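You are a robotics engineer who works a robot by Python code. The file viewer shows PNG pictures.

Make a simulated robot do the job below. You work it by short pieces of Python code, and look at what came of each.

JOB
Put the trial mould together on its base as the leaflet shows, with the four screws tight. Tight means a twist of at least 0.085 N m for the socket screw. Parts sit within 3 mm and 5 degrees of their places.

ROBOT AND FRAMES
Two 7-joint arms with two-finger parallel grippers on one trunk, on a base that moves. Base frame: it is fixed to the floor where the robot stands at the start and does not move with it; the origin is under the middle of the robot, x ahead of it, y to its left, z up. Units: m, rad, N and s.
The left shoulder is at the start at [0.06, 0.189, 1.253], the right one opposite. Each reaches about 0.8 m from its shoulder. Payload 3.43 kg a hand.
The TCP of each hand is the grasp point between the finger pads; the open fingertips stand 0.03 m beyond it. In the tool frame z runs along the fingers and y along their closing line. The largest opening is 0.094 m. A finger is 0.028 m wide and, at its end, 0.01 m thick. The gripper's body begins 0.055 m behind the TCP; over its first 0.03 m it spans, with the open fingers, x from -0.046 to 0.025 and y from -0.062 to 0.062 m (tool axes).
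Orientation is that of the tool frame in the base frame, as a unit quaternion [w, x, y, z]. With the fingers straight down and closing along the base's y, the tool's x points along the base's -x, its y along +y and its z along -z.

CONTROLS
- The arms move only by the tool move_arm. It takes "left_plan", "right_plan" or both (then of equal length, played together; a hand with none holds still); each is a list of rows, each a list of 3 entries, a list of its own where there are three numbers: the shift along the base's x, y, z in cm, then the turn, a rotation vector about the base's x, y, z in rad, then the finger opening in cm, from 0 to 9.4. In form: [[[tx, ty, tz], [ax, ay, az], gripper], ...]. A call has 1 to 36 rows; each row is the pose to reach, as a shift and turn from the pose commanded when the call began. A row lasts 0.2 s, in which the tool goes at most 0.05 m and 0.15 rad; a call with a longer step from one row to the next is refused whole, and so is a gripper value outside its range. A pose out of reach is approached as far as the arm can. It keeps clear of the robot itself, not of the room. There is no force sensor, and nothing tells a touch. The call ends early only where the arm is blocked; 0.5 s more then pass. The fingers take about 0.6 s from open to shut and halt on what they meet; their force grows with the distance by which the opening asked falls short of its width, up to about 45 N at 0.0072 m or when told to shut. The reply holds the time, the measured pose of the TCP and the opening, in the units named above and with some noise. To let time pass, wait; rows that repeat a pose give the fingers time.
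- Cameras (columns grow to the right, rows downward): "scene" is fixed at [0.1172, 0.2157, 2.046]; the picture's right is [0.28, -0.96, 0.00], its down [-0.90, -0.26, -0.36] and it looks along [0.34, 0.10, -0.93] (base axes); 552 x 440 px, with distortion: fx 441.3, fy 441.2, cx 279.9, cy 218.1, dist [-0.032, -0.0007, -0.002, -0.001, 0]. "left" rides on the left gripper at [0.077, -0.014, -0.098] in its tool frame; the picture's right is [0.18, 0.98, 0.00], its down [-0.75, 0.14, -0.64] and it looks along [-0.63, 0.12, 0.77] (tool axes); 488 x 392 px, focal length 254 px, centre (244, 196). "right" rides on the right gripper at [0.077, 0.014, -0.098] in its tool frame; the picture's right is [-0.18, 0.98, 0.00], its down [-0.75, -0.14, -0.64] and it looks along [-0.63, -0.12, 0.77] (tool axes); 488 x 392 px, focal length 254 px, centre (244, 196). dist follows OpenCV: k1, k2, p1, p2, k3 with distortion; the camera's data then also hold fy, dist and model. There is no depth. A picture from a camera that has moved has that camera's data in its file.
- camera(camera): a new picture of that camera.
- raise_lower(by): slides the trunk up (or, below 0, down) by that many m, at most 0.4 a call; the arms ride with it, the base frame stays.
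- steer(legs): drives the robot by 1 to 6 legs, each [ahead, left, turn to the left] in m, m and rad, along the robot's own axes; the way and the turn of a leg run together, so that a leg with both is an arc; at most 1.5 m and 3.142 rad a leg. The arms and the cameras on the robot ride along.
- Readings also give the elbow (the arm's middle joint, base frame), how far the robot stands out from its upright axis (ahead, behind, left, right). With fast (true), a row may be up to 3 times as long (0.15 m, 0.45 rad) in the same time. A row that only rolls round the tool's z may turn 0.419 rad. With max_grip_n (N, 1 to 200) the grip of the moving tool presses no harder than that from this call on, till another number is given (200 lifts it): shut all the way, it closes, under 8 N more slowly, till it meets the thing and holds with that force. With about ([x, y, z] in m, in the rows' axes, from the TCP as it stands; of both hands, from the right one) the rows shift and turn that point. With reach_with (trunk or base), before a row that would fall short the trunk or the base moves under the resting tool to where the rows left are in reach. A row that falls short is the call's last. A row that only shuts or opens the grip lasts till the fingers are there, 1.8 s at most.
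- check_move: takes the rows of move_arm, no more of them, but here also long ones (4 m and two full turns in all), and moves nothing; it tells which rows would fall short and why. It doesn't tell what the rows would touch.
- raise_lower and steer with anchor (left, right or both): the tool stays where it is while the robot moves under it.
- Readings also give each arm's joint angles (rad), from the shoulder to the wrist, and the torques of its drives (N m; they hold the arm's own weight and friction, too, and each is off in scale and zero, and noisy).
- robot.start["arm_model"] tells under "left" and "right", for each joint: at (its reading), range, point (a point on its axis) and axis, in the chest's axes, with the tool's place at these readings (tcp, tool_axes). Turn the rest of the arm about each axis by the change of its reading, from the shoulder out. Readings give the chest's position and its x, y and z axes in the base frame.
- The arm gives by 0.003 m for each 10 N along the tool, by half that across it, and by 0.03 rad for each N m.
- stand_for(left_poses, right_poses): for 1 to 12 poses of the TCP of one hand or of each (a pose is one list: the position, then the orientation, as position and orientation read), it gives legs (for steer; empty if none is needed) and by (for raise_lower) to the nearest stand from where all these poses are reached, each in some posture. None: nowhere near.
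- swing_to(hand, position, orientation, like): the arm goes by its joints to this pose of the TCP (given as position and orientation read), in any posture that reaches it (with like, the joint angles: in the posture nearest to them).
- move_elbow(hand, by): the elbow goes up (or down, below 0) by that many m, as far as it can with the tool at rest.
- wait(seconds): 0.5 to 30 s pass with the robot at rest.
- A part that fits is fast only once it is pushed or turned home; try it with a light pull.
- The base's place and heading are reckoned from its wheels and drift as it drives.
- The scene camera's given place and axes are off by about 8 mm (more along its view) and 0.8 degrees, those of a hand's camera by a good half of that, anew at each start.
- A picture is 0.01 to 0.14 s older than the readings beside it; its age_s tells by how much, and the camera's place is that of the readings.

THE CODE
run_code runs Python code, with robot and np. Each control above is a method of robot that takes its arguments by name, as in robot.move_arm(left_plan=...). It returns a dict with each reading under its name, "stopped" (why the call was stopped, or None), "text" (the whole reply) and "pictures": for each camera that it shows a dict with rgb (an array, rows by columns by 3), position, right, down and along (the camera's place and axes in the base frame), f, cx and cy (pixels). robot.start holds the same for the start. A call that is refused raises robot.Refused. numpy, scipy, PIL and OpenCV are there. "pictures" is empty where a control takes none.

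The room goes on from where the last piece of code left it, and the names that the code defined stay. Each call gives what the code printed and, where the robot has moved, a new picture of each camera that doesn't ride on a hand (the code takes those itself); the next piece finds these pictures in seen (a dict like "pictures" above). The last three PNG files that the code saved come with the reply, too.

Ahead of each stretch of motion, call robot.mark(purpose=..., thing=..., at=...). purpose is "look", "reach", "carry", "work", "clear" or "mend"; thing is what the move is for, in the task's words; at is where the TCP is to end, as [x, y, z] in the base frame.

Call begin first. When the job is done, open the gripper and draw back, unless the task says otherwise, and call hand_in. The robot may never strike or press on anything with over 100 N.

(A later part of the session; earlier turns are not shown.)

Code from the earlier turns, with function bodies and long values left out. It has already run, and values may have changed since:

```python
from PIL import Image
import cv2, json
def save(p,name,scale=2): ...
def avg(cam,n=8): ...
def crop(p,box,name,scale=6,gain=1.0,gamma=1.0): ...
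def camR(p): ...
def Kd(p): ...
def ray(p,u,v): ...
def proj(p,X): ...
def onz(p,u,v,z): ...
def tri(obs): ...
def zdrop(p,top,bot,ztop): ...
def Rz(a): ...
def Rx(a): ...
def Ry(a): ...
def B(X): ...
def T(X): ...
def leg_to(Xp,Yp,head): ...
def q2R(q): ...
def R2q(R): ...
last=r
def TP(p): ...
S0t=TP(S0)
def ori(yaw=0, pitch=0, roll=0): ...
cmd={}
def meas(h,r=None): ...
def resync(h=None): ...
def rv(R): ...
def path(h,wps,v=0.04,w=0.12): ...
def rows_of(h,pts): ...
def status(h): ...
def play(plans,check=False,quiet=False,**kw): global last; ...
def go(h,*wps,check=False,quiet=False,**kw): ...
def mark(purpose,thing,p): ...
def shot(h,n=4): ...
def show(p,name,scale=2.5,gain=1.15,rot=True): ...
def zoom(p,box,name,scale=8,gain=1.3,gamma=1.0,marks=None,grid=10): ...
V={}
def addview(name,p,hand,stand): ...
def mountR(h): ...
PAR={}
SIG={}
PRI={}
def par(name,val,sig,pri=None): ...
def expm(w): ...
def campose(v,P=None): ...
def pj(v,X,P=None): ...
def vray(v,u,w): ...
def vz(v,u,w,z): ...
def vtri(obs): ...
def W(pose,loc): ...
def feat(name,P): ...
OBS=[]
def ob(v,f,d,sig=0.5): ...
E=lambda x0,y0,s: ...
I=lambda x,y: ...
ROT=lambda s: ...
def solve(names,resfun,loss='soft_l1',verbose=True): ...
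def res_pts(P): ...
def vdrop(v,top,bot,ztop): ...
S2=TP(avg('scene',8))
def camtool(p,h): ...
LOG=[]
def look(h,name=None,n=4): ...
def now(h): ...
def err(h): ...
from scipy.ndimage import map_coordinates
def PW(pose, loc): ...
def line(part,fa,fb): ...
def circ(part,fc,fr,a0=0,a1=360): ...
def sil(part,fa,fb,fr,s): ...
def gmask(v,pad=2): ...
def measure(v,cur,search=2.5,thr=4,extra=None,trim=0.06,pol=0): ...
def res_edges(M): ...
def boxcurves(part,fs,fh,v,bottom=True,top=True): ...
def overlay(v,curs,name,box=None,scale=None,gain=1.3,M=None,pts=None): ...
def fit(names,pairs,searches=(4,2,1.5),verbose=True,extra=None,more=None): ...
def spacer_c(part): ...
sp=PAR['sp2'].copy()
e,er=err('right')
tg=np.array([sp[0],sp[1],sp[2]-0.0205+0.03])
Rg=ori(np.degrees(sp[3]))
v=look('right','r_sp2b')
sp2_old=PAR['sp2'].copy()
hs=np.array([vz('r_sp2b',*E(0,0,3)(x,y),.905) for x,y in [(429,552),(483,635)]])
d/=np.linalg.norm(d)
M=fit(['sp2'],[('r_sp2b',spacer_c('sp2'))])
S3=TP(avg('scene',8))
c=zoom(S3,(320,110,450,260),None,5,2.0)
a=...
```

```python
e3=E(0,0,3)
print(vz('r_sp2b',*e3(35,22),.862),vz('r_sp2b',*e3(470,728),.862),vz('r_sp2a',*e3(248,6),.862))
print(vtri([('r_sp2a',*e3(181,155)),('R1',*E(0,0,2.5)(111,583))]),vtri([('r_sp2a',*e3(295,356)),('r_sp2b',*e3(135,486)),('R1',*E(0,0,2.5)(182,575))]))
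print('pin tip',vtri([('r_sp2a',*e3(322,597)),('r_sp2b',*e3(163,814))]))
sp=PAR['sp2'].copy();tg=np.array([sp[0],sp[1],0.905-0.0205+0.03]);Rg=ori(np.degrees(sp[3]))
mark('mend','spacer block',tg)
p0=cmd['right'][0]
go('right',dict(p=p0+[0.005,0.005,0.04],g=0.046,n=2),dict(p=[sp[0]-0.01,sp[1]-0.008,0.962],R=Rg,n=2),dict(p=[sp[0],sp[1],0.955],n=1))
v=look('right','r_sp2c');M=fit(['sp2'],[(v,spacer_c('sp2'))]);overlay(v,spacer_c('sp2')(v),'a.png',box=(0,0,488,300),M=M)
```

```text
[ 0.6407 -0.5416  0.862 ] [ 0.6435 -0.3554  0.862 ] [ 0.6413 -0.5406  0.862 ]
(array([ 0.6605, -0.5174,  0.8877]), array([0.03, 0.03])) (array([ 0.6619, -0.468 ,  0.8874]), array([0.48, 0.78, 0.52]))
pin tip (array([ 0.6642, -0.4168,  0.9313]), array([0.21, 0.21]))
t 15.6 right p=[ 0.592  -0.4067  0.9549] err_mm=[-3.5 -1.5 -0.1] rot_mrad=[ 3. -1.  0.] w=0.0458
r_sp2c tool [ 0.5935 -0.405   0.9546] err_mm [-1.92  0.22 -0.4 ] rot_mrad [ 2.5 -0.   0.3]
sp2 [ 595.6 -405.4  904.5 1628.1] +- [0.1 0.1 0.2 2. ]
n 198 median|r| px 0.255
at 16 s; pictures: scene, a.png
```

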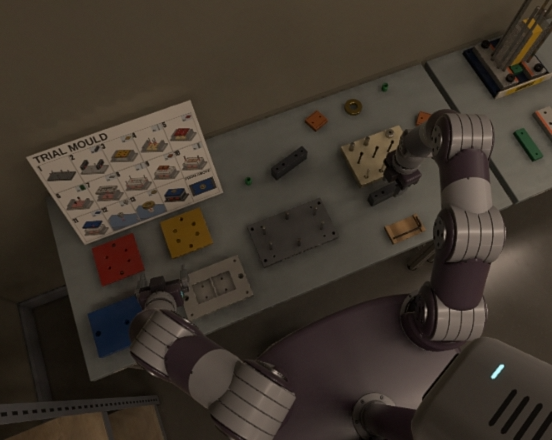

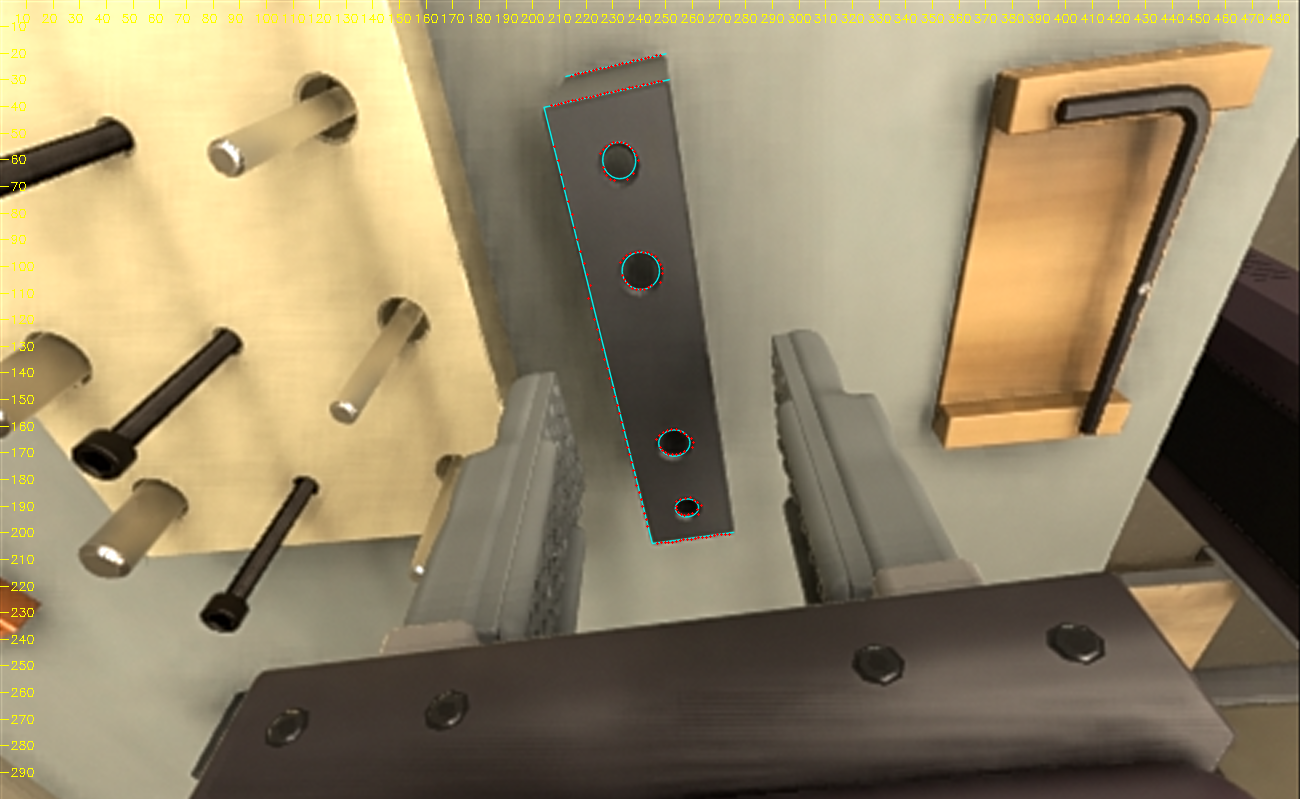

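```python
sp=PAR['sp2'].copy();tg=np.array([sp[0],sp[1],0.905-0.026+0.03]);Rg=ori(np.degrees(sp[3]))
e,er=err('right')
mark('reach','spacer block',tg)
go('right',dict(p=tg-e*0.5,R=expm(-er)@Rg,v=0.016))
v=look('right','r_sp2d');M=fit(['sp2'],[(v,spacer_c('sp2'))]);overlay(v,spacer_c('sp2')(v),'a.png',box=(100,0,400,300),M=M)
print(V[v]['tp']-tg)
if np.linalg.norm(PAR['sp2'][:2]-sp[:2])<0.002 and sum(len(m['t']) for m in M)>100:
    go('right',dict(g=0.012,n=1))
    v=look('right','r_sp2e');M=fit(['sp2'],[(v,spacer_c('sp2'))]);overlay(v,spacer_c('sp2')(v),'b.png',box=(100,0,400,300),M=M)
```

```text
t 16.6 right p=[ 0.5947 -0.4062  0.9098] err_mm=[-1.9 -0.7  0.6] rot_mrad=[ 6. -3. -4.] w=0.0458
r_sp2d tool [ 0.5939 -0.4056  0.9099] err_mm [-2.65 -0.06  0.74] rot_mrad [ 8.  -1.4 -5. ]
sp2 [ 594.5 -405.   904.2 1631.1] +- [0.1 0.  0.2 1.3]
n 238 median|r| px 0.241
[-0.0017 -0.0002  0.0009]
t 17.2 right p=[ 0.5949 -0.406   0.9102] err_mm=[-1.7 -0.4  1. ] rot_mrad=[2. 2. 1.] w=0.0257
r_sp2e tool [ 0.5956 -0.4061  0.9095] err_mm [-0.98 -0.57  0.32] rot_mrad [-0.9  1.4 -0.2]
sp2 [ 594.7 -405.9  903.7 1626.1] +- [0.1 0.  0.2 1.7]
n 199 median|r| px 0.242
at 17 s; pictures: scene, a.png, b.png
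```

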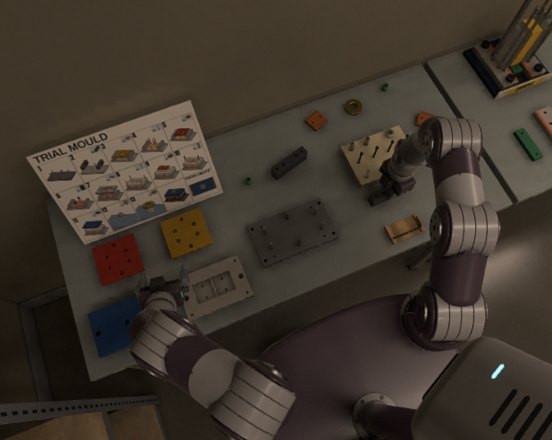

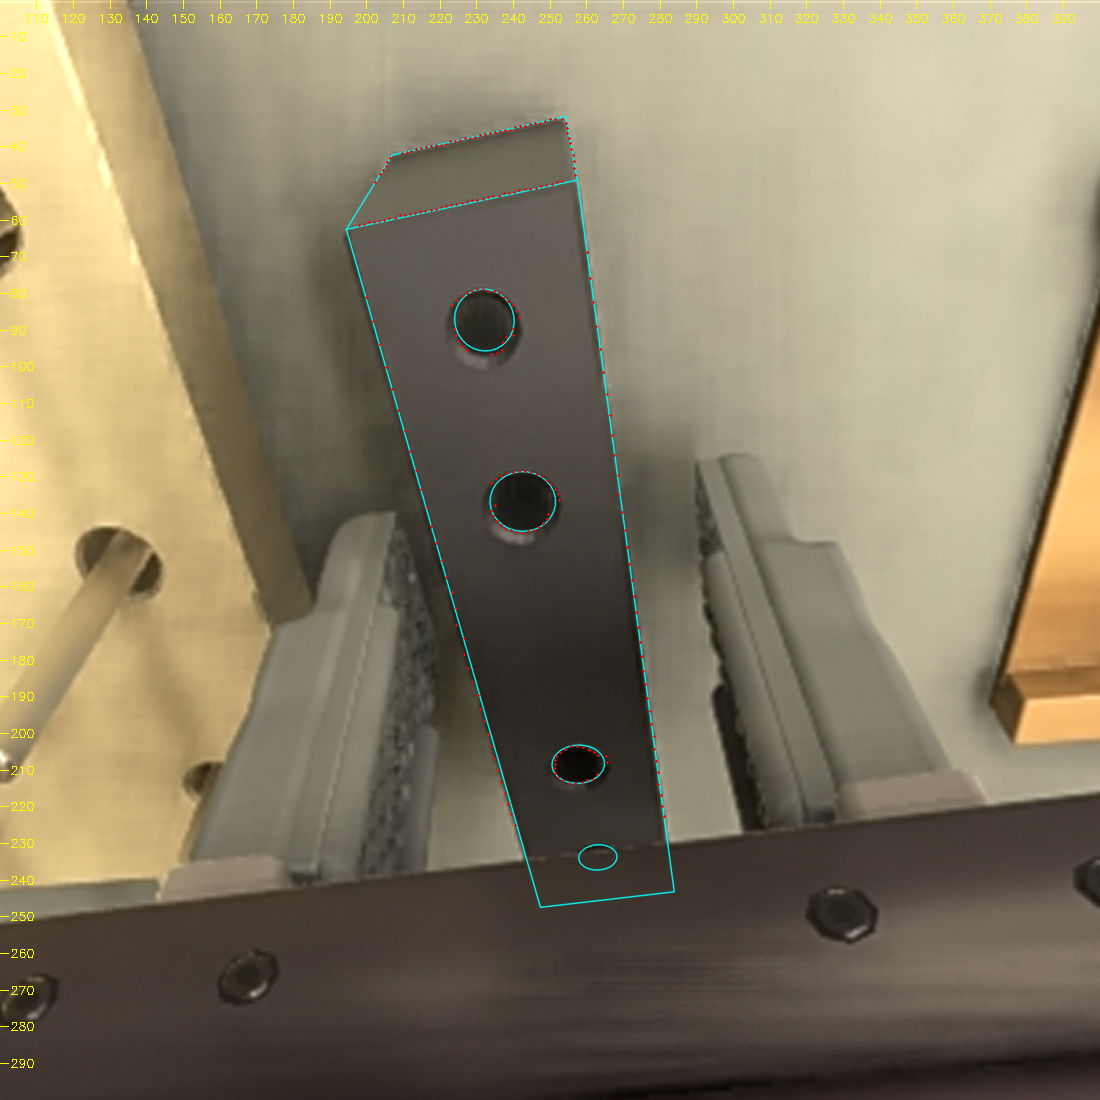

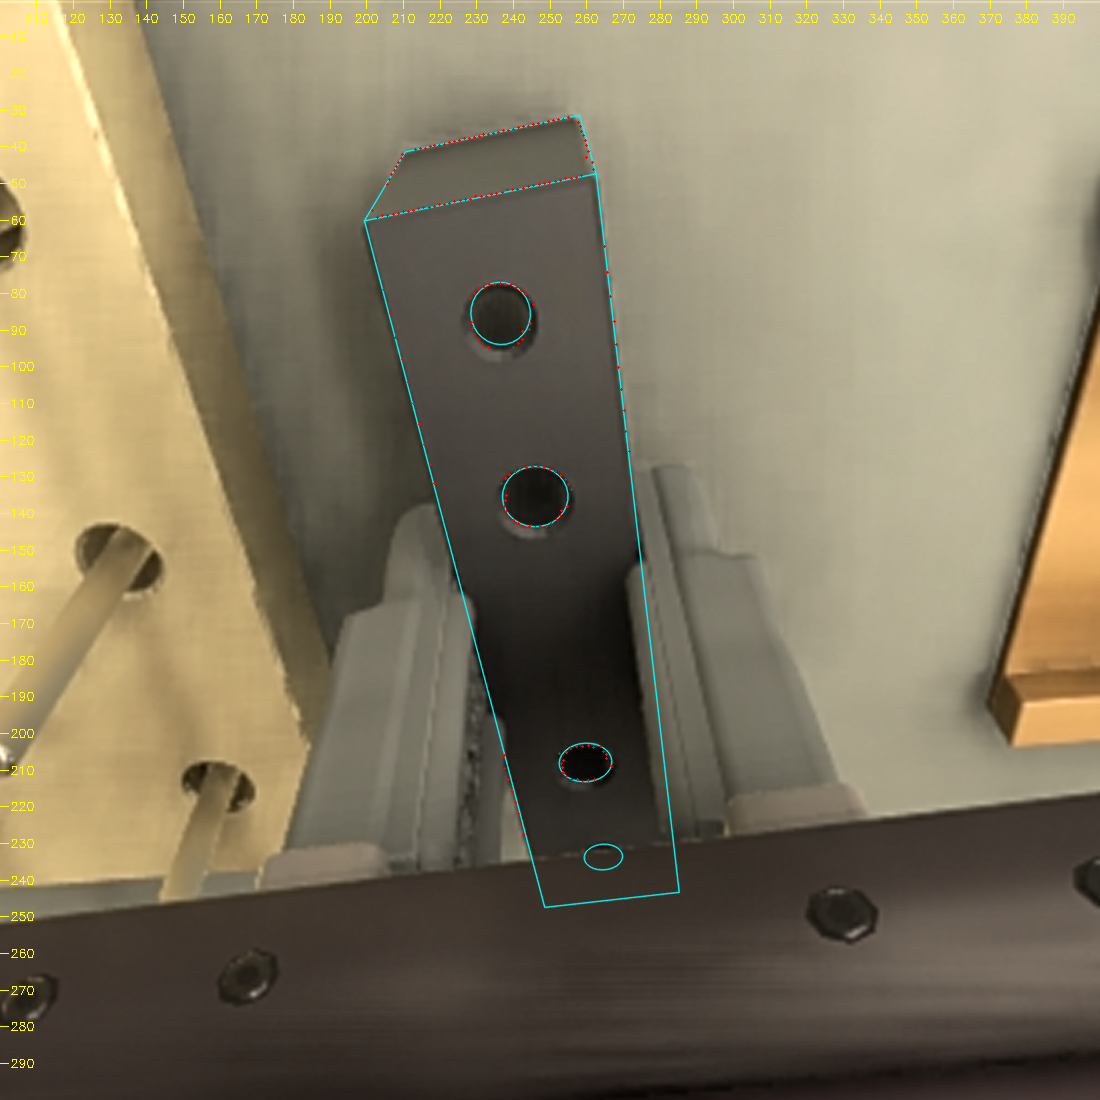

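```python
b=PAR['base'];tgt=PW(b,[0,-PAR['dow'][1],0])[0];print(tgt)
p0=cmd['right'][0]
mark('carry','spacer block',tgt+[0,0,0.0475])
go('right',dict(p=p0+[0,0,0.015],n=1),dict(p=p0+[-0.005,0.01,0.055],n=1),dict(p=[0.585,-0.35,1.0],R=ori(78),n=2),dict(p=[0.595,-0.21,1.005],R=ori(10),w=0.25),dict(p=tgt+[0,0,0.0475+0.066],R=ori(np.degrees(b[3])),n=2),fast=True) if False else None
go('right',dict(p=p0+[0,0,0.015],n=1),dict(p=p0+[-0.005,0.01,0.055],R=ori(88),n=1),dict(p=[0.585,-0.35,1.0],R=ori(72),n=2),dict(p=[0.595,-0.2,1.005],R=ori(8),w=0.145),dict(p=tgt+[0,0,0.0475+0.066],R=ori(np.degrees(b[3])),n=2))
v=look('right','r_sp2f');show(V[v],'a.png',3,1.2,False);print(last['right_joint torques'])
```

```text
[ 0.5978 -0.1788  0.8765]
t 20.9 right p=[ 0.5971 -0.1783  0.9902] err_mm=[-0.6  0.5  0.2] rot_mrad=[ 2. -1.  3.] w=0.0257
r_sp2f tool [ 0.596  -0.1779  0.9901] err_mm [-1.71  0.99  0.07] rot_mrad [-1.4 -0.6  4.5]
[0.39, -13.03, -9.03, -3.7, -0.03, 0.05, 0.06]
at 21 s; pictures: scene, a.png
```

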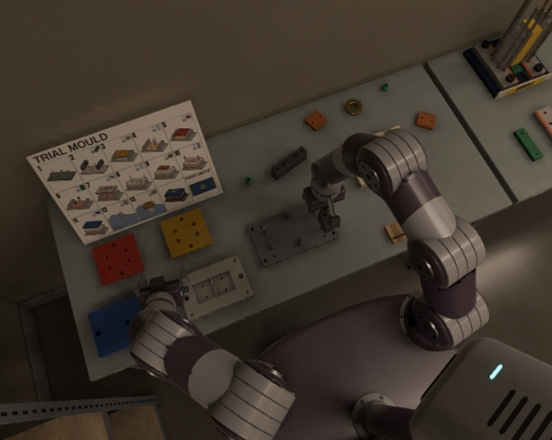

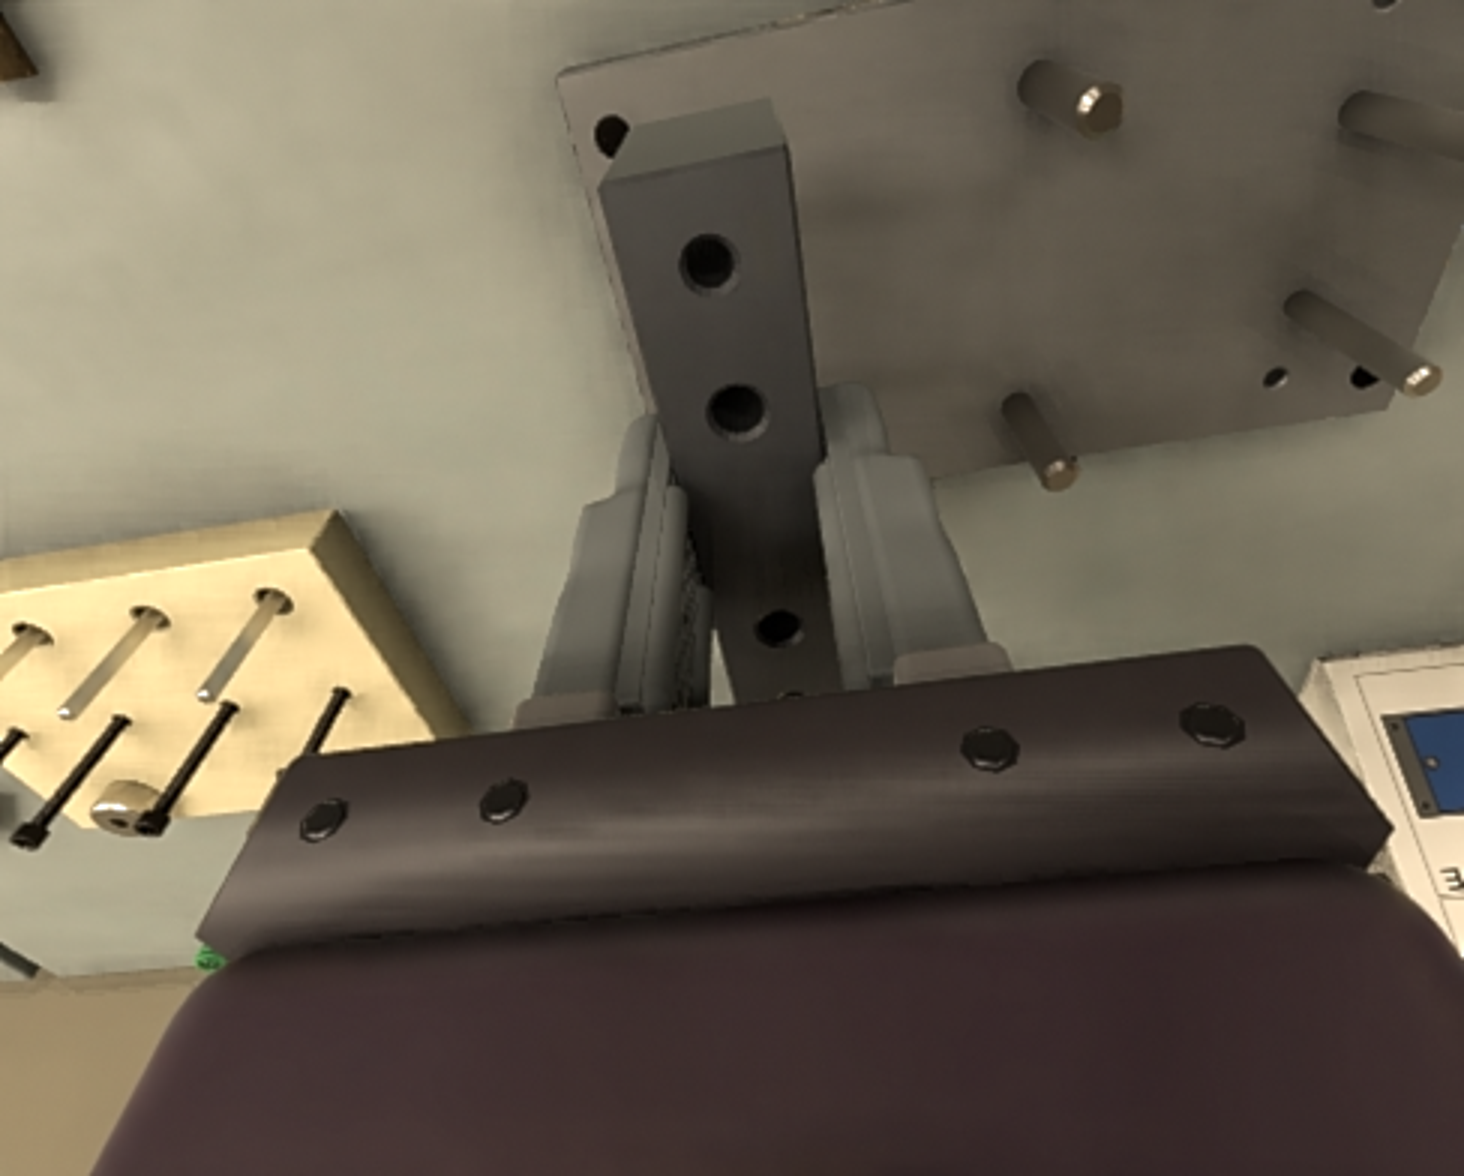

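```python
par('b_h',[.015],.001);par('b_r',[.0045,.003],.001);par('pin_r',[.0038,.0042],.001)
def pin_c(part,fxy,fz0,fz1,fr,v,cap=True,foot=True):
    fa=lambda P:np.array([*fxy(P),fz0(P)]);fb=lambda P:np.array([*fxy(P),fz1(P)-0.0015])
    C=[sil(part,fa,fb,fr,s) for s in(-1,1)]
    o,_=campose(v);d=(o-PW(PAR[part],fa(PAR))[0]);a=np.degrees(np.arctan2(d[1],d[0])-PAR[part][3])
    if foot: C.append(circ(part,fa,fr,a-70,a+70))
    if cap: C.append(circ(part,lambda P:np.array([*fxy(P),fz1(P)-0.0008]),lambda P:fr(P)-0.0004,a+110,a+250))
    return C
def base_c(v,pins=True,inner=True):
    C=boxcurves('base',lambda P:P['b_size'],lambda P:P['b_h'][0],v)
    for sx in(-1,1):
        for sy in(-1,1):
            C.append(circ('base',lambda P,sx=sx,sy=sy:[sx*P['b_bolt'][0],sy*P['b_bolt'][1],0],lambda P:P['b_r'][0]))
            if inner: C.append(circ('base',lambda P,sx=sx,sy=sy:[sx*P['scr'][0],sy*P['scr'][1],0],lambda P:P['b_r'][1]))
            if pins: C+=pin_c('base',lambda P,sx=sx,sy=sy:(sx*P['dow'][0],sy*P['dow'][1]),lambda P:0,lambda P:P['dow'][2],lambda P:P['pin_r'][0],v)
        if pins: C+=pin_c('base',lambda P,sx=sx:(sx*P['gui'][0],0),lambda P:0,lambda P:P['gui'][1],lambda P:P['pin_r'][1],v)
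    return C
par('y_h',[.0087],.001);par('r_h',[.0063],.001);par('c_h',[.0213],.001);par('bl_h',[.02],.002);par('y_r',[.005,.0055],.001);par('r_r',[.005,.0035],.001);par('c_r',[.0042,.007],.001)
def ejp_c(part,hk,rk):
    def cf(v):
        C=boxcurves(part,lambda P:P['y_size'],lambda P:P[hk][0],v)
        for sx in(-1,1):
            C.append(circ(part,lambda P,sx=sx:[sx*P['gui'][0],0,0],lambda P:P[rk][0]))
            for sy in(-1,1): C.append(circ(part,lambda P,sx=sx,sy=sy:[sx*P['ej'][0],sy*P['ej'][1],0],lambda P:P[rk][1]))
        return C
    return cf
def core_c(v,part='core'):
    C=boxcurves(part,lambda P:P['c_size'],lambda P:P['c_h'][0],v)
    for sy in(-1,1):
        C.append(circ(part,lambda P,sy=sy:[0,sy*P['pil'][0],0],lambda P:P['c_r'][1]))
        for sx in(-1,1): C.append(circ(part,lambda P,sx=sx,sy=sy:[sx*P['scr'][0],sy*P['scr'][1],0],lambda P:P['c_r'][0]))
    return C
def boxmask(v,pose,size,h,pad=2):
    X=PW(pose,[[sx*size[0],sy*size[1],-k*h] for sx in(-1,1) for sy in(-1,1) for k in(0,1)])
    m=np.zeros(V[v]['rgb'].shape[:2],np.uint8);cv2.fillConvexPoly(m,cv2.convexHull(np.round(pj(v,X)).astype(np.int32)),1)
    return cv2.dilate(m,np.ones((2*pad+1,2*pad+1),np.uint8))
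def without(cf,*masks):
    def f(v):
        out=[]
        for c in cf(v):
            g=lambda P,t,o,c=c:c(P,t,o);g.masks=masks;out.append(g)
        return out
    return f
_measure=measure
def measure(v,cur,search=2.5,extra=None,**k):
    ms=getattr(cur,'masks',None)
    if ms:
        def ex(u):
            H,Wd=ms[0].shape;ui=np.clip(np.round(u).astype(int),0,[Wd-1,H-1]);ok=np.ones(len(u),bool)
            for m in ms: ok&=m[ui[:,1],ui[:,0]]==0
            return ok
        return _measure(v,cur,search,extra=ex,**k)
    return _measure(v,cur,search,extra=extra,**k)
def vw(v,sp=0.0006,sr=0.002):
    if 'vw_'+v not in PAR: par('vw_'+v,np.zeros(6),[sp]*3+[sr]*3)
    return 'vw_'+v
def pose2M(p):
    M=np.eye(4);M[:3,:3]=Rz(p[3]) if len(p)==4 else expm(np.array([p[4],p[5],0]))@Rz(p[3]);M[:3,3]=p[:3];return M
def M2pose(M):
    R=M[:3,:3];z=R[:,2];a=np.cross([0,0,1],z);s=np.linalg.norm(a);w=a*(np.arctan2(s,z[2])/s if s>1e-9 else 1);Y=expm(-w)@R
    return np.array([*M[:3,3],np.arctan2(Y[1,0],Y[0,0]),w[0],w[1]])
def HM(p,R):
    M=np.eye(4);M[:3,:3]=R;M[:3,3]=p;return M
def toolM(v,P=None):   # pose of the tool in view v, with the view's corrections
    h=V[v]['hand'];o,R=campose(v,P);ot,Rt=campose('tool'+h,P);return HM(o,R)@np.linalg.inv(HM(ot,Rt))
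inh=np.linalg.inv(toolM('r_sp2e'))@pose2M(PAR['sp2'])
par('sp2f',M2pose(toolM('r_sp2f')@inh),[1,1,1,1,.01,.01])
par('sp2a',sp2_old,1);PAR['sp2']=np.array([.5953,-.4053,.9045,1.628])
mk=boxmask('r_sp2f',PAR['sp2f'],PAR['s_size'],PAR['s_size'][2])
pairs=[('L0',base_c),('L1',base_c),('R1',base_c),('r_sp2f',without(base_c,mk)),('r_sp2f',spacer_c('sp2f')),
 ('L1',ejp_c('yel','y_h','y_r')),('Lc',ejp_c('yel','y_h','y_r')),('R1',ejp_c('yel','y_h','y_r')),('L1',ejp_c('red','r_h','r_r')),('Lc',ejp_c('red','r_h','r_r')),
 ('L0',core_c),('L1',core_c),('Lc',core_c),('R1',core_c),
 ('R1',spacer_c('sp2a')),('r_sp2a',spacer_c('sp2a')),('r_sp2b',spacer_c('sp2')),('r_sp2c',spacer_c('sp2')),('r_sp2d',spacer_c('sp2'))]
overlay('r_sp2f',base_c('r_sp2f')+spacer_c('sp2f')('r_sp2f'),'a.png',box=(170,0,488,240),gain=1.5)
zoom(V['r_sp2b'],(200,120,300,240),'b.png',9,1.4,marks=[pj('toolright',[[.0135,0,.029],[.0135,0,-.05]]),pj('toolright',[[.0135,-.01,.029],[.0135,.01,.029]])])
for l in LOG: print(l[1],np.round(l[2]*1000,1),np.round(l[3]*1000,1))
```

```text
r_sp2a [ 0.7  0.6 -1.8] [ 0.4 -0.7  0.5]
r_sp2b [-0.7 -0.2 -0.8] [ 1.  -0.5  0.6]
r_sp2c [ 1.6  1.7 -0.3] [ 0.8 -0.1 -0.1]
r_sp2d [ 0.7 -0.7  0.1] [ 1.2  2.  -1.2]
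r_sp2e [-0.2  0.7 -0.7] [-0.2 -2.5 -0.8]
r_sp2f [-1.1 -0.4 -0.1] [-3.3 -0.1  1.1]
at 21 s; pictures: a.png, b.png
```

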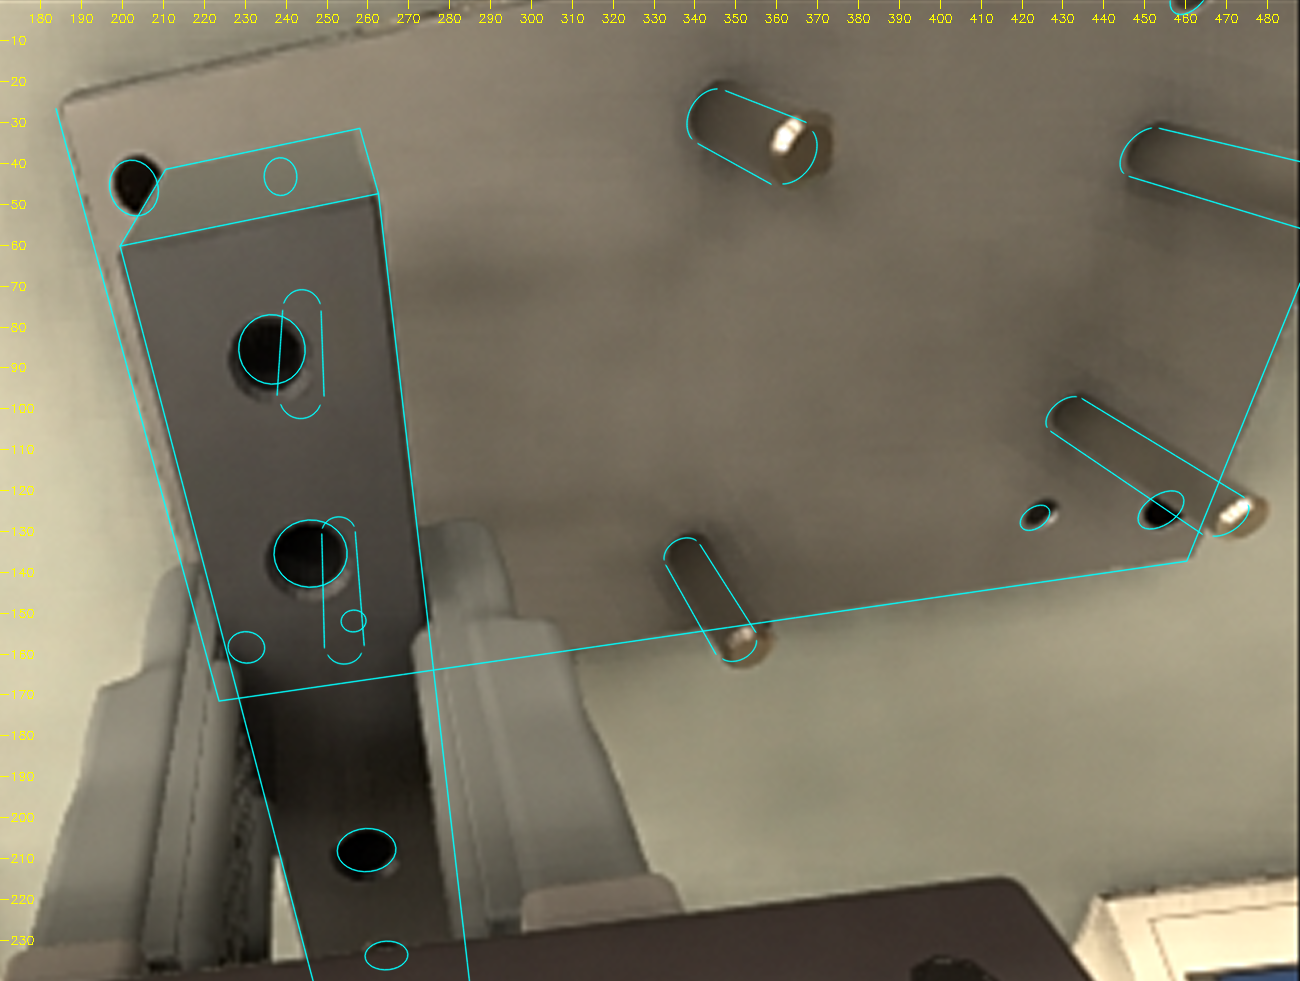

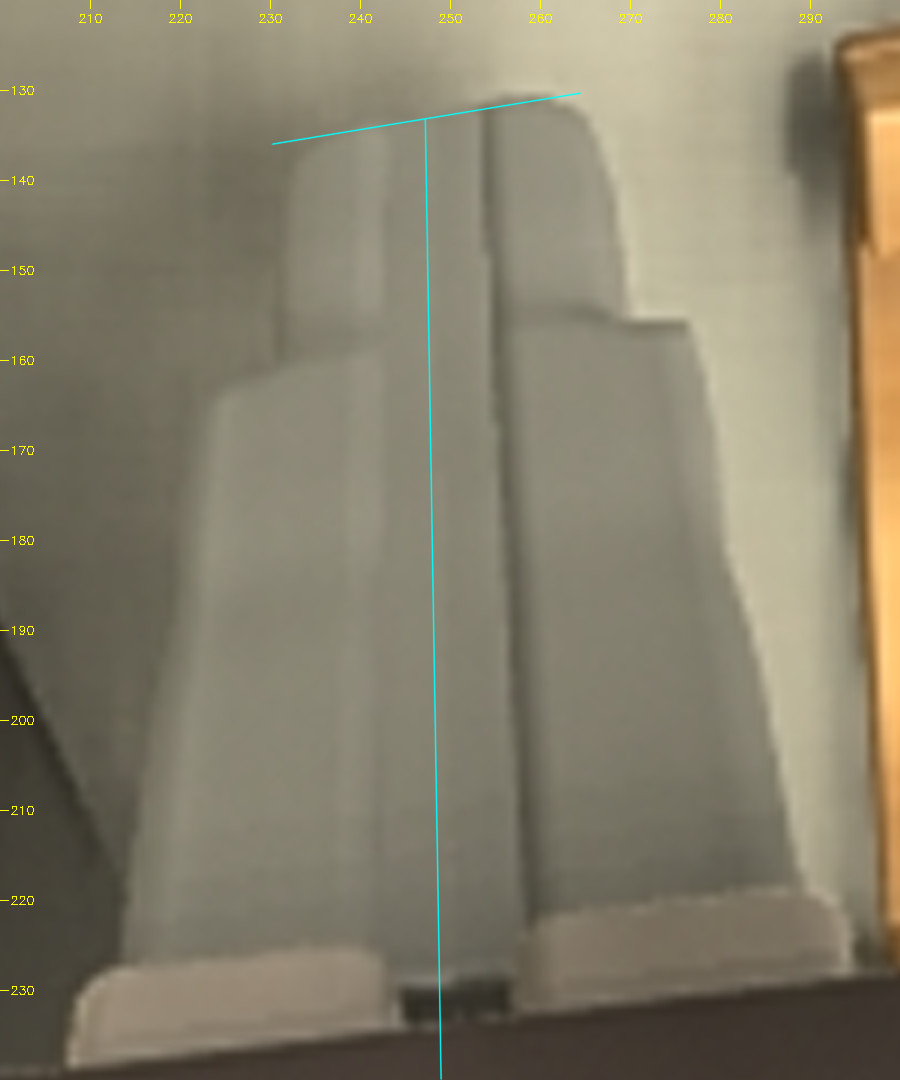

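```python
import time
class Rec(dict):
    def __init__(s,d): super().__init__(d);s.used=set()
    def __getitem__(s,k): s.used.add(k);return dict.__getitem__(s,k)
def edge_term(m):
    def f(P):
        o=campose(m['v'],P)[0];return ((pj(m['v'],m['cur'](P,m['t'],o),P)-m['m'])*m['n']).sum(1)/0.3
    return (f,0.3/m['sig'],1.5)
def pt_term(v,k,m,s): return (lambda P:(pj(v,feat(k,P),P)[0]-m)/s,1.0,2.0)
def gn(names,terms,iters=4,verbose=True):
    off={};n=0
    for k in names: off[k]=n;n+=PAR[k].size
    deps=[]
    for f,w,c in terms:
        r=Rec(PAR);f(r);deps.append([k for k in r.used if k in off])
    for it in range(iters):
        A=np.zeros((n,n));b=np.zeros(n);P=dict(PAR)
        for (f,w,c),dk in zip(terms,deps):
            if not dk: continue
            r0=f(P);idx=[];J=[]
            for k in dk:
                x=PAR[k]
                for i in range(x.size):
                    y=x.copy();y[i]+=1e-6;P[k]=y;J.append((f(P)-r0)/1e-6);idx.append(off[k]+i)
                P[k]=x
            J=np.array(J);wt=w*w/(1+(r0/c)**2);A[np.ix_(idx,idx)]+=(J*wt)@J.T;b[idx]+=(J*wt)@r0
        for k in names:
            i=np.arange(PAR[k].size)+off[k];A[i,i]+=1/SIG[k]**2;b[i]+=(PAR[k]-PRI[k])/SIG[k]**2
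        d=-np.linalg.solve(A,b)
        for k in names: PAR[k]=PAR[k]+d[off[k]:off[k]+PAR[k].size]
    sd=np.sqrt(np.diag(np.linalg.inv(A)))
    if verbose:
        for k in names: print(k,np.round(PAR[k]*1000,2),'+-',np.round(sd[off[k]:off[k]+PAR[k].size]*1000,2))
def fit(names,pairs,searches=(4,2,1.5),verbose=True,more=(),iters=3):
    for j,s in enumerate(searches):
        M=[m for v,cf in pairs for c in cf(v) for m in [measure(v,c,s)] if m]
        terms=[edge_term(m) for m in M];gn(names,terms+list(more),iters,verbose and j==len(searches)-1)
    r=np.concatenate([t[0](PAR) for t in terms])*.3
    if verbose: print('n',len(r),'median|r| px',round(float(np.median(np.abs(r))),3))
    return M
def spacer_c(part):
    def cf(v):
        C=boxcurves(part,lambda P:P['s_size'],lambda P:P['s_size'][2],v)
        for s in(-1,1):
            C.append(circ(part,lambda P,s=s:[s*P['dow'][0],0,-P['s_ch'][0]],lambda P:P['s_r'][0]));C.append(circ(part,lambda P,s=s:[s*P['scr'][0],0,-P['s_ch'][0]],lambda P:P['s_r'][1]))
        return C
    return cf
par('s_ch',[.0008],.0005)
def boxcurves(part,fs,fh,v,bottom=True,top=True):
    o,_=campose(v);C=[];cs=[(-1,-1),(1,-1),(1,1),(-1,1)];pose=PAR[part]
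    cf=lambda c,k:(lambda P:np.array([c[0]*fs(P)[0],c[1]*fs(P)[1],-k*fh(P)]))
    vis=[]
    for i in range(4):
        a,b=cs[i],cs[(i+1)%4];mid=(cf(a,0)(PAR)+cf(b,0)(PAR))/2;nn=mid/np.linalg.norm(mid)
        M_=PW(pose,mid)[0];N_=PW(pose,mid+nn)[0]-M_;c=N_@(o-M_)/np.linalg.norm(o-M_);vis.append(c)
        hp=c*fh(PAR)/np.linalg.norm(o-M_)*V[v]['f']
        if top and (c<0 or hp>2.5): C.append(line(part,cf(a,0),cf(b,0)))
        if bottom and hp>2.5: C.append(line(part,cf(a,1),cf(b,1)))
    for i in range(4):
        if bottom and max(vis[i],vis[i-1])>0.15 and fh(PAR)>0.012: C.append(line(part,cf(cs[i],0),cf(cs[i],1)))
    return C
def centre_term(h,pix,sig=0.4):
    def f(P):
        a,b=pj('tool'+h,[[.0135,0,.029],[.0135,0,-.05]],P);d=(b-a)/np.linalg.norm(b-a);return np.array([((np.array(p)-a)@[-d[1],d[0]])/sig for p in pix])
    return (f,1.0,3.0)
TOOLT=[pt_term(v,k,m,s*1.4) for v,k,m,s in OBS if v.startswith('tool')]+[centre_term('right',[(248.5,140),(249.3,185),(250.5,230)])]
def held_term(v,part):
    def f(P):
        A=np.linalg.inv(toolM(v,P))@pose2M(P[part]);return np.array([A[1,3]/.0002,A[1,0]/.003,A[1,2]/.003])
    return (f,1.0,3.0)
PAR['dow'][2]+=0.0015;PAR['gui'][1]+=0.002
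pairs=[(v,cf) for v,cf in pairs[:4]]+[('r_sp2f',spacer_c('sp2f'))]+pairs[5:14]+[('R1',spacer_c('sp2a')),('r_sp2a',spacer_c('sp2a')),('r_sp2b',spacer_c('sp2')),('r_sp2c',spacer_c('sp2')),('r_sp2d',spacer_c('sp2'))]
for k in ['he_left','he_right']: SIG[k][:3]=0.005
names=['he_left','he_right','st0','fin','rail','base','yel','red','core','sp2a','sp2','sp2f','b_size','b_h','b_bolt','b_r','scr','dow','gui','pin_r','y_size','y_h','r_h','y_r','r_r','ej','c_size','c_h','c_r','pil','s_size','s_r','s_ch']+[vw(v) for v in dict(pairs)]
t0=time.time();M=fit(names,pairs,(2.5,1.5),more=TOOLT+[held_term('r_sp2f','sp2f')]);print(time.time()-t0)
overlay('r_sp2f',base_c('r_sp2f')+spacer_c('sp2f')('r_sp2f'),'a.png',box=(170,0,488,240),gain=1.5,M=M)
overlay('L0',base_c('L0'),'b.png',gain=1.5,M=M)
```

```text
he_left [ 1.1  -2.11 -2.6   3.09 -1.54  9.94] +- [0.26 0.67 0.86 1.43 1.56 1.36]
he_right [-5.16  3.94 -6.13  1.46  1.8  -7.54] +- [0.17 0.63 0.88 1.12 1.27 1.36]
st0 [  0.11  -9.19   0.15   0.07  -0.15 -21.42] +- [0.82 0.93 0.42 0.94 0.94 2.67]
fin [13.49 47.87 29.79] +- [0.18 0.32 1.06]
rail [ 24.18  21.65  39.35 -64.29] +- [0.78 0.33 0.56 1.04]
base [ 598.57 -101.31  876.23  -16.77] +- [0.55 0.34 0.89 1.38]
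yel [713.26 176.41 885.06 -15.96] +- [0.72 0.51 0.89 2.1 ]
red [715.88 375.96 883.29 -18.28] +- [0.89 0.84 0.91 2.89]
core [532.9  159.52 897.41 -18.35] +- [0.67 0.42 0.87 1.59]
sp2a [ 536.41 -447.57  903.47 1549.02] +- [0.57 0.65 1.05 2.15]
sp2 [ 595.71 -405.    903.32 1630.49] +- [0.41 0.58 1.02 2.15]
sp2f [ 596.67 -177.68  984.32  -14.13   -2.7    -4.75] +- [0.52 0.37 0.93 1.78 2.53 1.86]
b_size [ 64.48 114.4 ] +- [0.12 0.17]
b_h [15.68] +- [0.25]
b_bolt [ 49.91 103.89] +- [0.11 0.17]
b_r [4.57 3.  ] +- [0.05 0.06]
scr [46.9  76.83] +- [0.08 0.12]
dow [23.94 76.84 53.15] +- [0.04 0.12 0.14]
gui [42.86 43.11] +- [0.08 0.2 ]
pin_r [3.89 4.7 ] +- [0.02 0.03]
y_size [58.25 59.95] +- [0.15 0.14]
y_h [8.68] +- [0.13]
r_h [6.68] +- [0.14]
y_r [5.15 5.72] +- [0.11 0.08]
r_r [4.99 3.32] +- [0.13 0.1 ]
ej [15.97 27.54] +- [0.1 0.1]
c_size [59.71 89.77] +- [0.14 0.15]
c_h [20.77] +- [0.18]
c_r [3.67 7.27] +- [0.06 0.11]
pil [77.18] +- [0.21]
s_size [59.37 12.71 43.38] +- [0.11 0.03 0.22]
s_r [4.24 3.6 ] +- [0.03 0.03]
s_ch [0.46] +- [0.11]
vw_L0 [ 0.   -0.03  0.22  0.11 -1.05 -0.28] +- [0.6  0.6  0.45 1.46 1.5  1.99]
vw_L1 [-0.24  0.11 -0.03 -0.04  0.58 -0.67] +- [0.45 0.44 0.36 1.32 1.41 1.42]
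vw_R1 [0.45 0.4  0.09 0.4  1.46 1.5 ] +- [0.38 0.43 0.34 1.2  1.21 1.2 ]
vw_r_sp2f [ 0.12  0.12  0.25 -0.56 -0.8  -0.23] +- [0.4  0.4  0.35 1.27 1.31 1.29]
vw_Lc [ 0.   -0.38 -0.67 -0.14  1.55 -0.68] +- [0.53 0.48 0.49 1.37 1.36 1.43]
vw_r_sp2a [-0.33 -0.21  0.15 -0.24  0.65  1.08] +- [0.51 0.54 0.51 1.49 1.89 1.69]
vw_r_sp2b [-0.04 -0.45  0.5   3.14  0.28  0.21] +- [0.43 0.42 0.42 1.62 1.7  1.68]
vw_r_sp2c [-0.31  0.31 -0.27  0.23  0.57  0.38] +- [0.42 0.39 0.4  1.37 1.84 1.55]
vw_r_sp2d [ 0.36  0.15 -0.23 -2.08 -0.88 -0.9 ] +- [0.4  0.38 0.39 1.32 1.64 1.53]
n 3895 median|r| px 0.183
13.631891012191772
at 21 s; pictures: a.png, b.png
```

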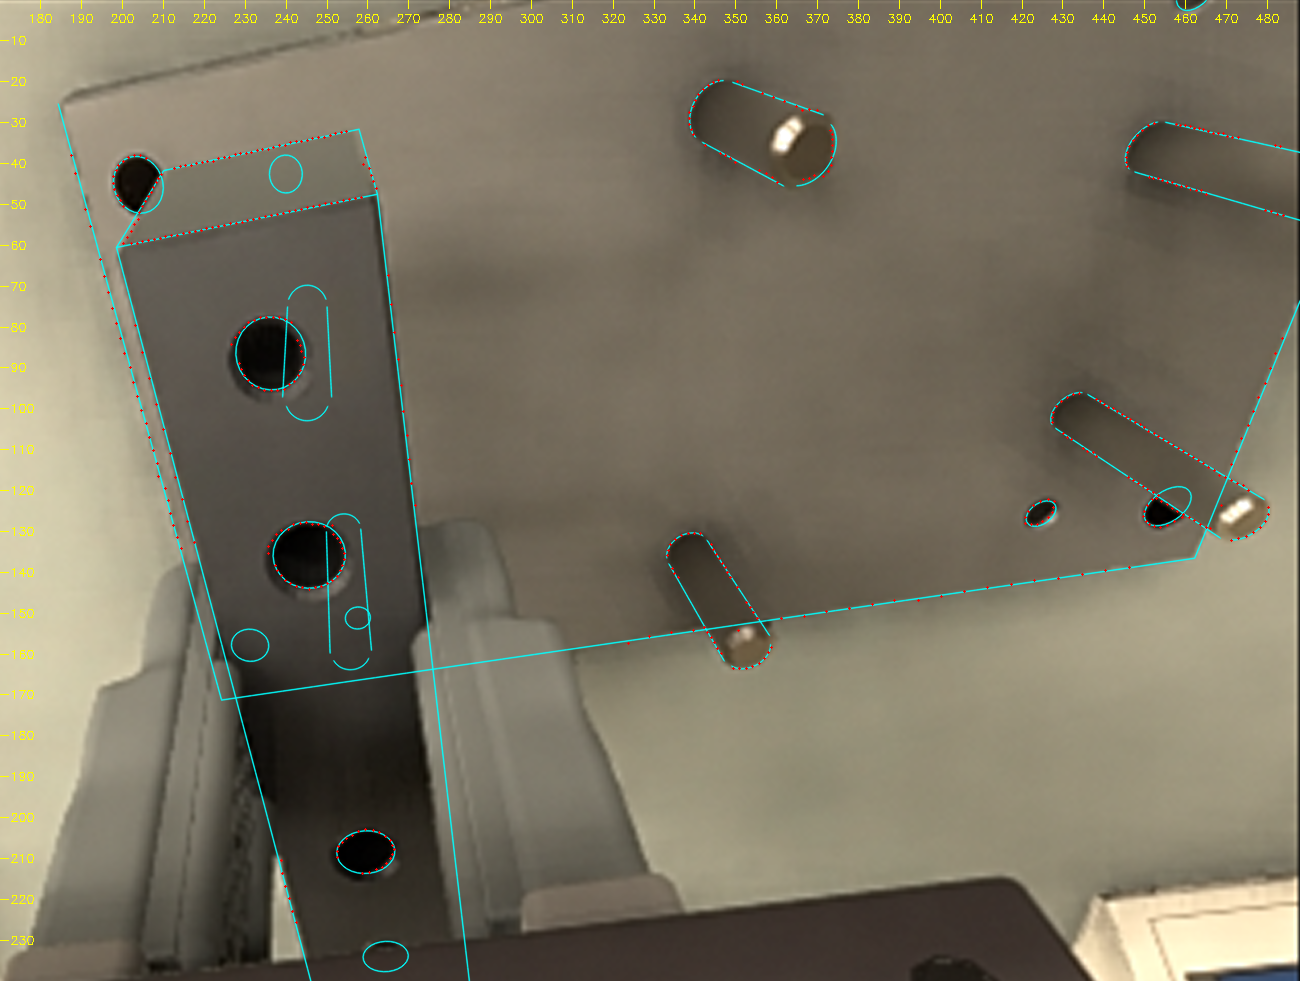

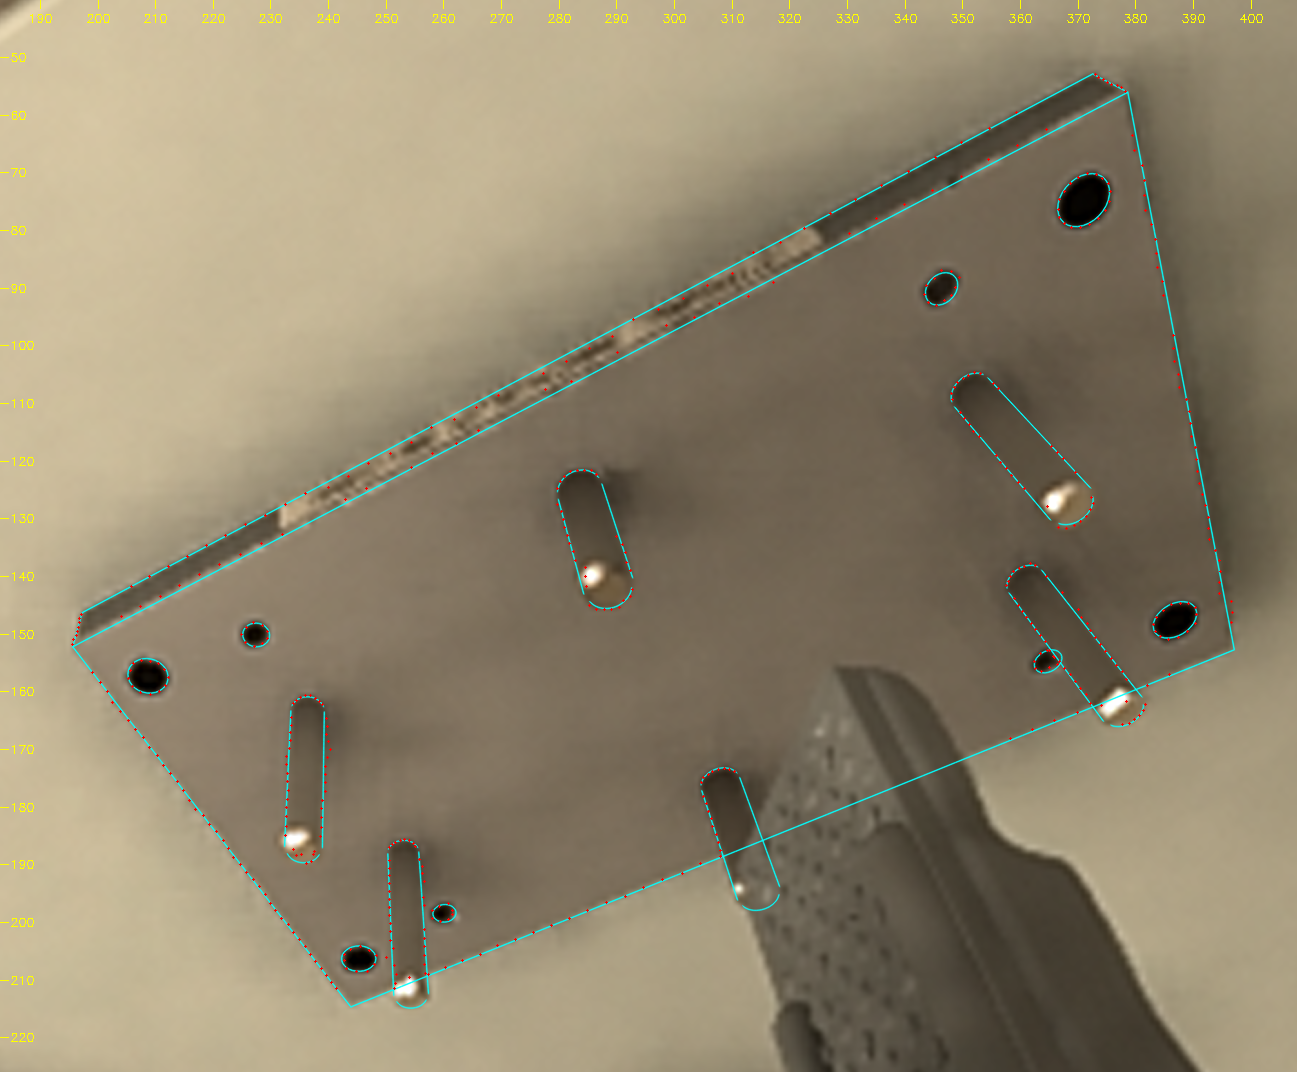

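```python
BA1=(list(pairs),list(names))
def onbase(x,y,z,yaw=0): 
    b=PAR['base'];return np.array([*PW(b,[x,y,z])[0],b[3]+yaw,0,0])
def rel(pose):
    A=np.linalg.inv(pose2M(PAR['base']))@pose2M(pose);p=M2pose(A);p[3]=(p[3]+np.pi/2)%np.pi-np.pi/2;return np.round(p*1000,2)
def carried(h,cur,tgt,c=None):
    c=c or cmd[h];D=pose2M(tgt)@np.linalg.inv(pose2M(cur));N=D@HM(*c);return dict(p=N[:3,3],R=N[:3,:3])
def see_held(h,name,part,cf,inh,scene,maskf,sig=[.002,.002,.002,.01,.008,.008],box=None,png='a.png',searches=(3,1.5),gain=1.5):
    v=look(h,name);par(part,M2pose(toolM(v)@inh),sig);mk=maskf(v)
    prs=[(v,cf)]+[(v,without(s,mk)) for s in scene]
    M=fit([part,vw(v)],prs,searches,verbose=False)
    print('  view corr',np.round(PAR['vw_'+v]*1000,1),'n',sum(len(m['t']) for m in M),' part on base',rel(PAR[part]))
    if png: overlay(v,[m['cur'] for m in M],png,box=box or (0,0,488,260),gain=gain,M=M)
    return v,np.linalg.inv(toolM(v))@pose2M(PAR[part])
print(rel(PAR['sp2f']))
inh=np.linalg.inv(toolM('r_sp2f'))@pose2M(PAR['sp2f']);print(inh)
SH=PAR['s_size'][2]
go('right',dict(**carried('right',PAR['sp2f'],onbase(0,-PAR['dow'][1],PAR['dow'][2]+SH+0.002)),n=2))
spm=lambda part:(lambda v:boxmask(v,PAR[part],PAR['s_size'],SH))
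v,inh=see_held('right','r_sp2g','held',spacer_c('held'),inh,[base_c],spm('held'))
```

```text
[ -0.62 -76.39 108.09   2.65  -2.62  -4.79]
[[-1.      0.0002  0.0034 -0.0004]
 [ 0.0002  1.      0.0007  0.0001]
 [-0.0034  0.0007 -1.      0.0061]
 [ 0.      0.      0.      1.    ]]
t 21.7 right p=[ 0.5964 -0.1791  0.981 ] err_mm=[-2.   0.2  0.6] rot_mrad=[-6. -3. -2.] w=0.0257
r_sp2g tool [ 0.5969 -0.179   0.9803] err_mm [-1.46  0.28 -0.1 ] rot_mrad [-5.2 -2.1 -1.4]
  view corr [-0.1 -0.   0.5 -0.8 -0.8  0.2] n 483  part on base [  0.11 -77.69  98.56  -5.39  -8.47  -1.52]
at 22 s; pictures: scene, a.png
```

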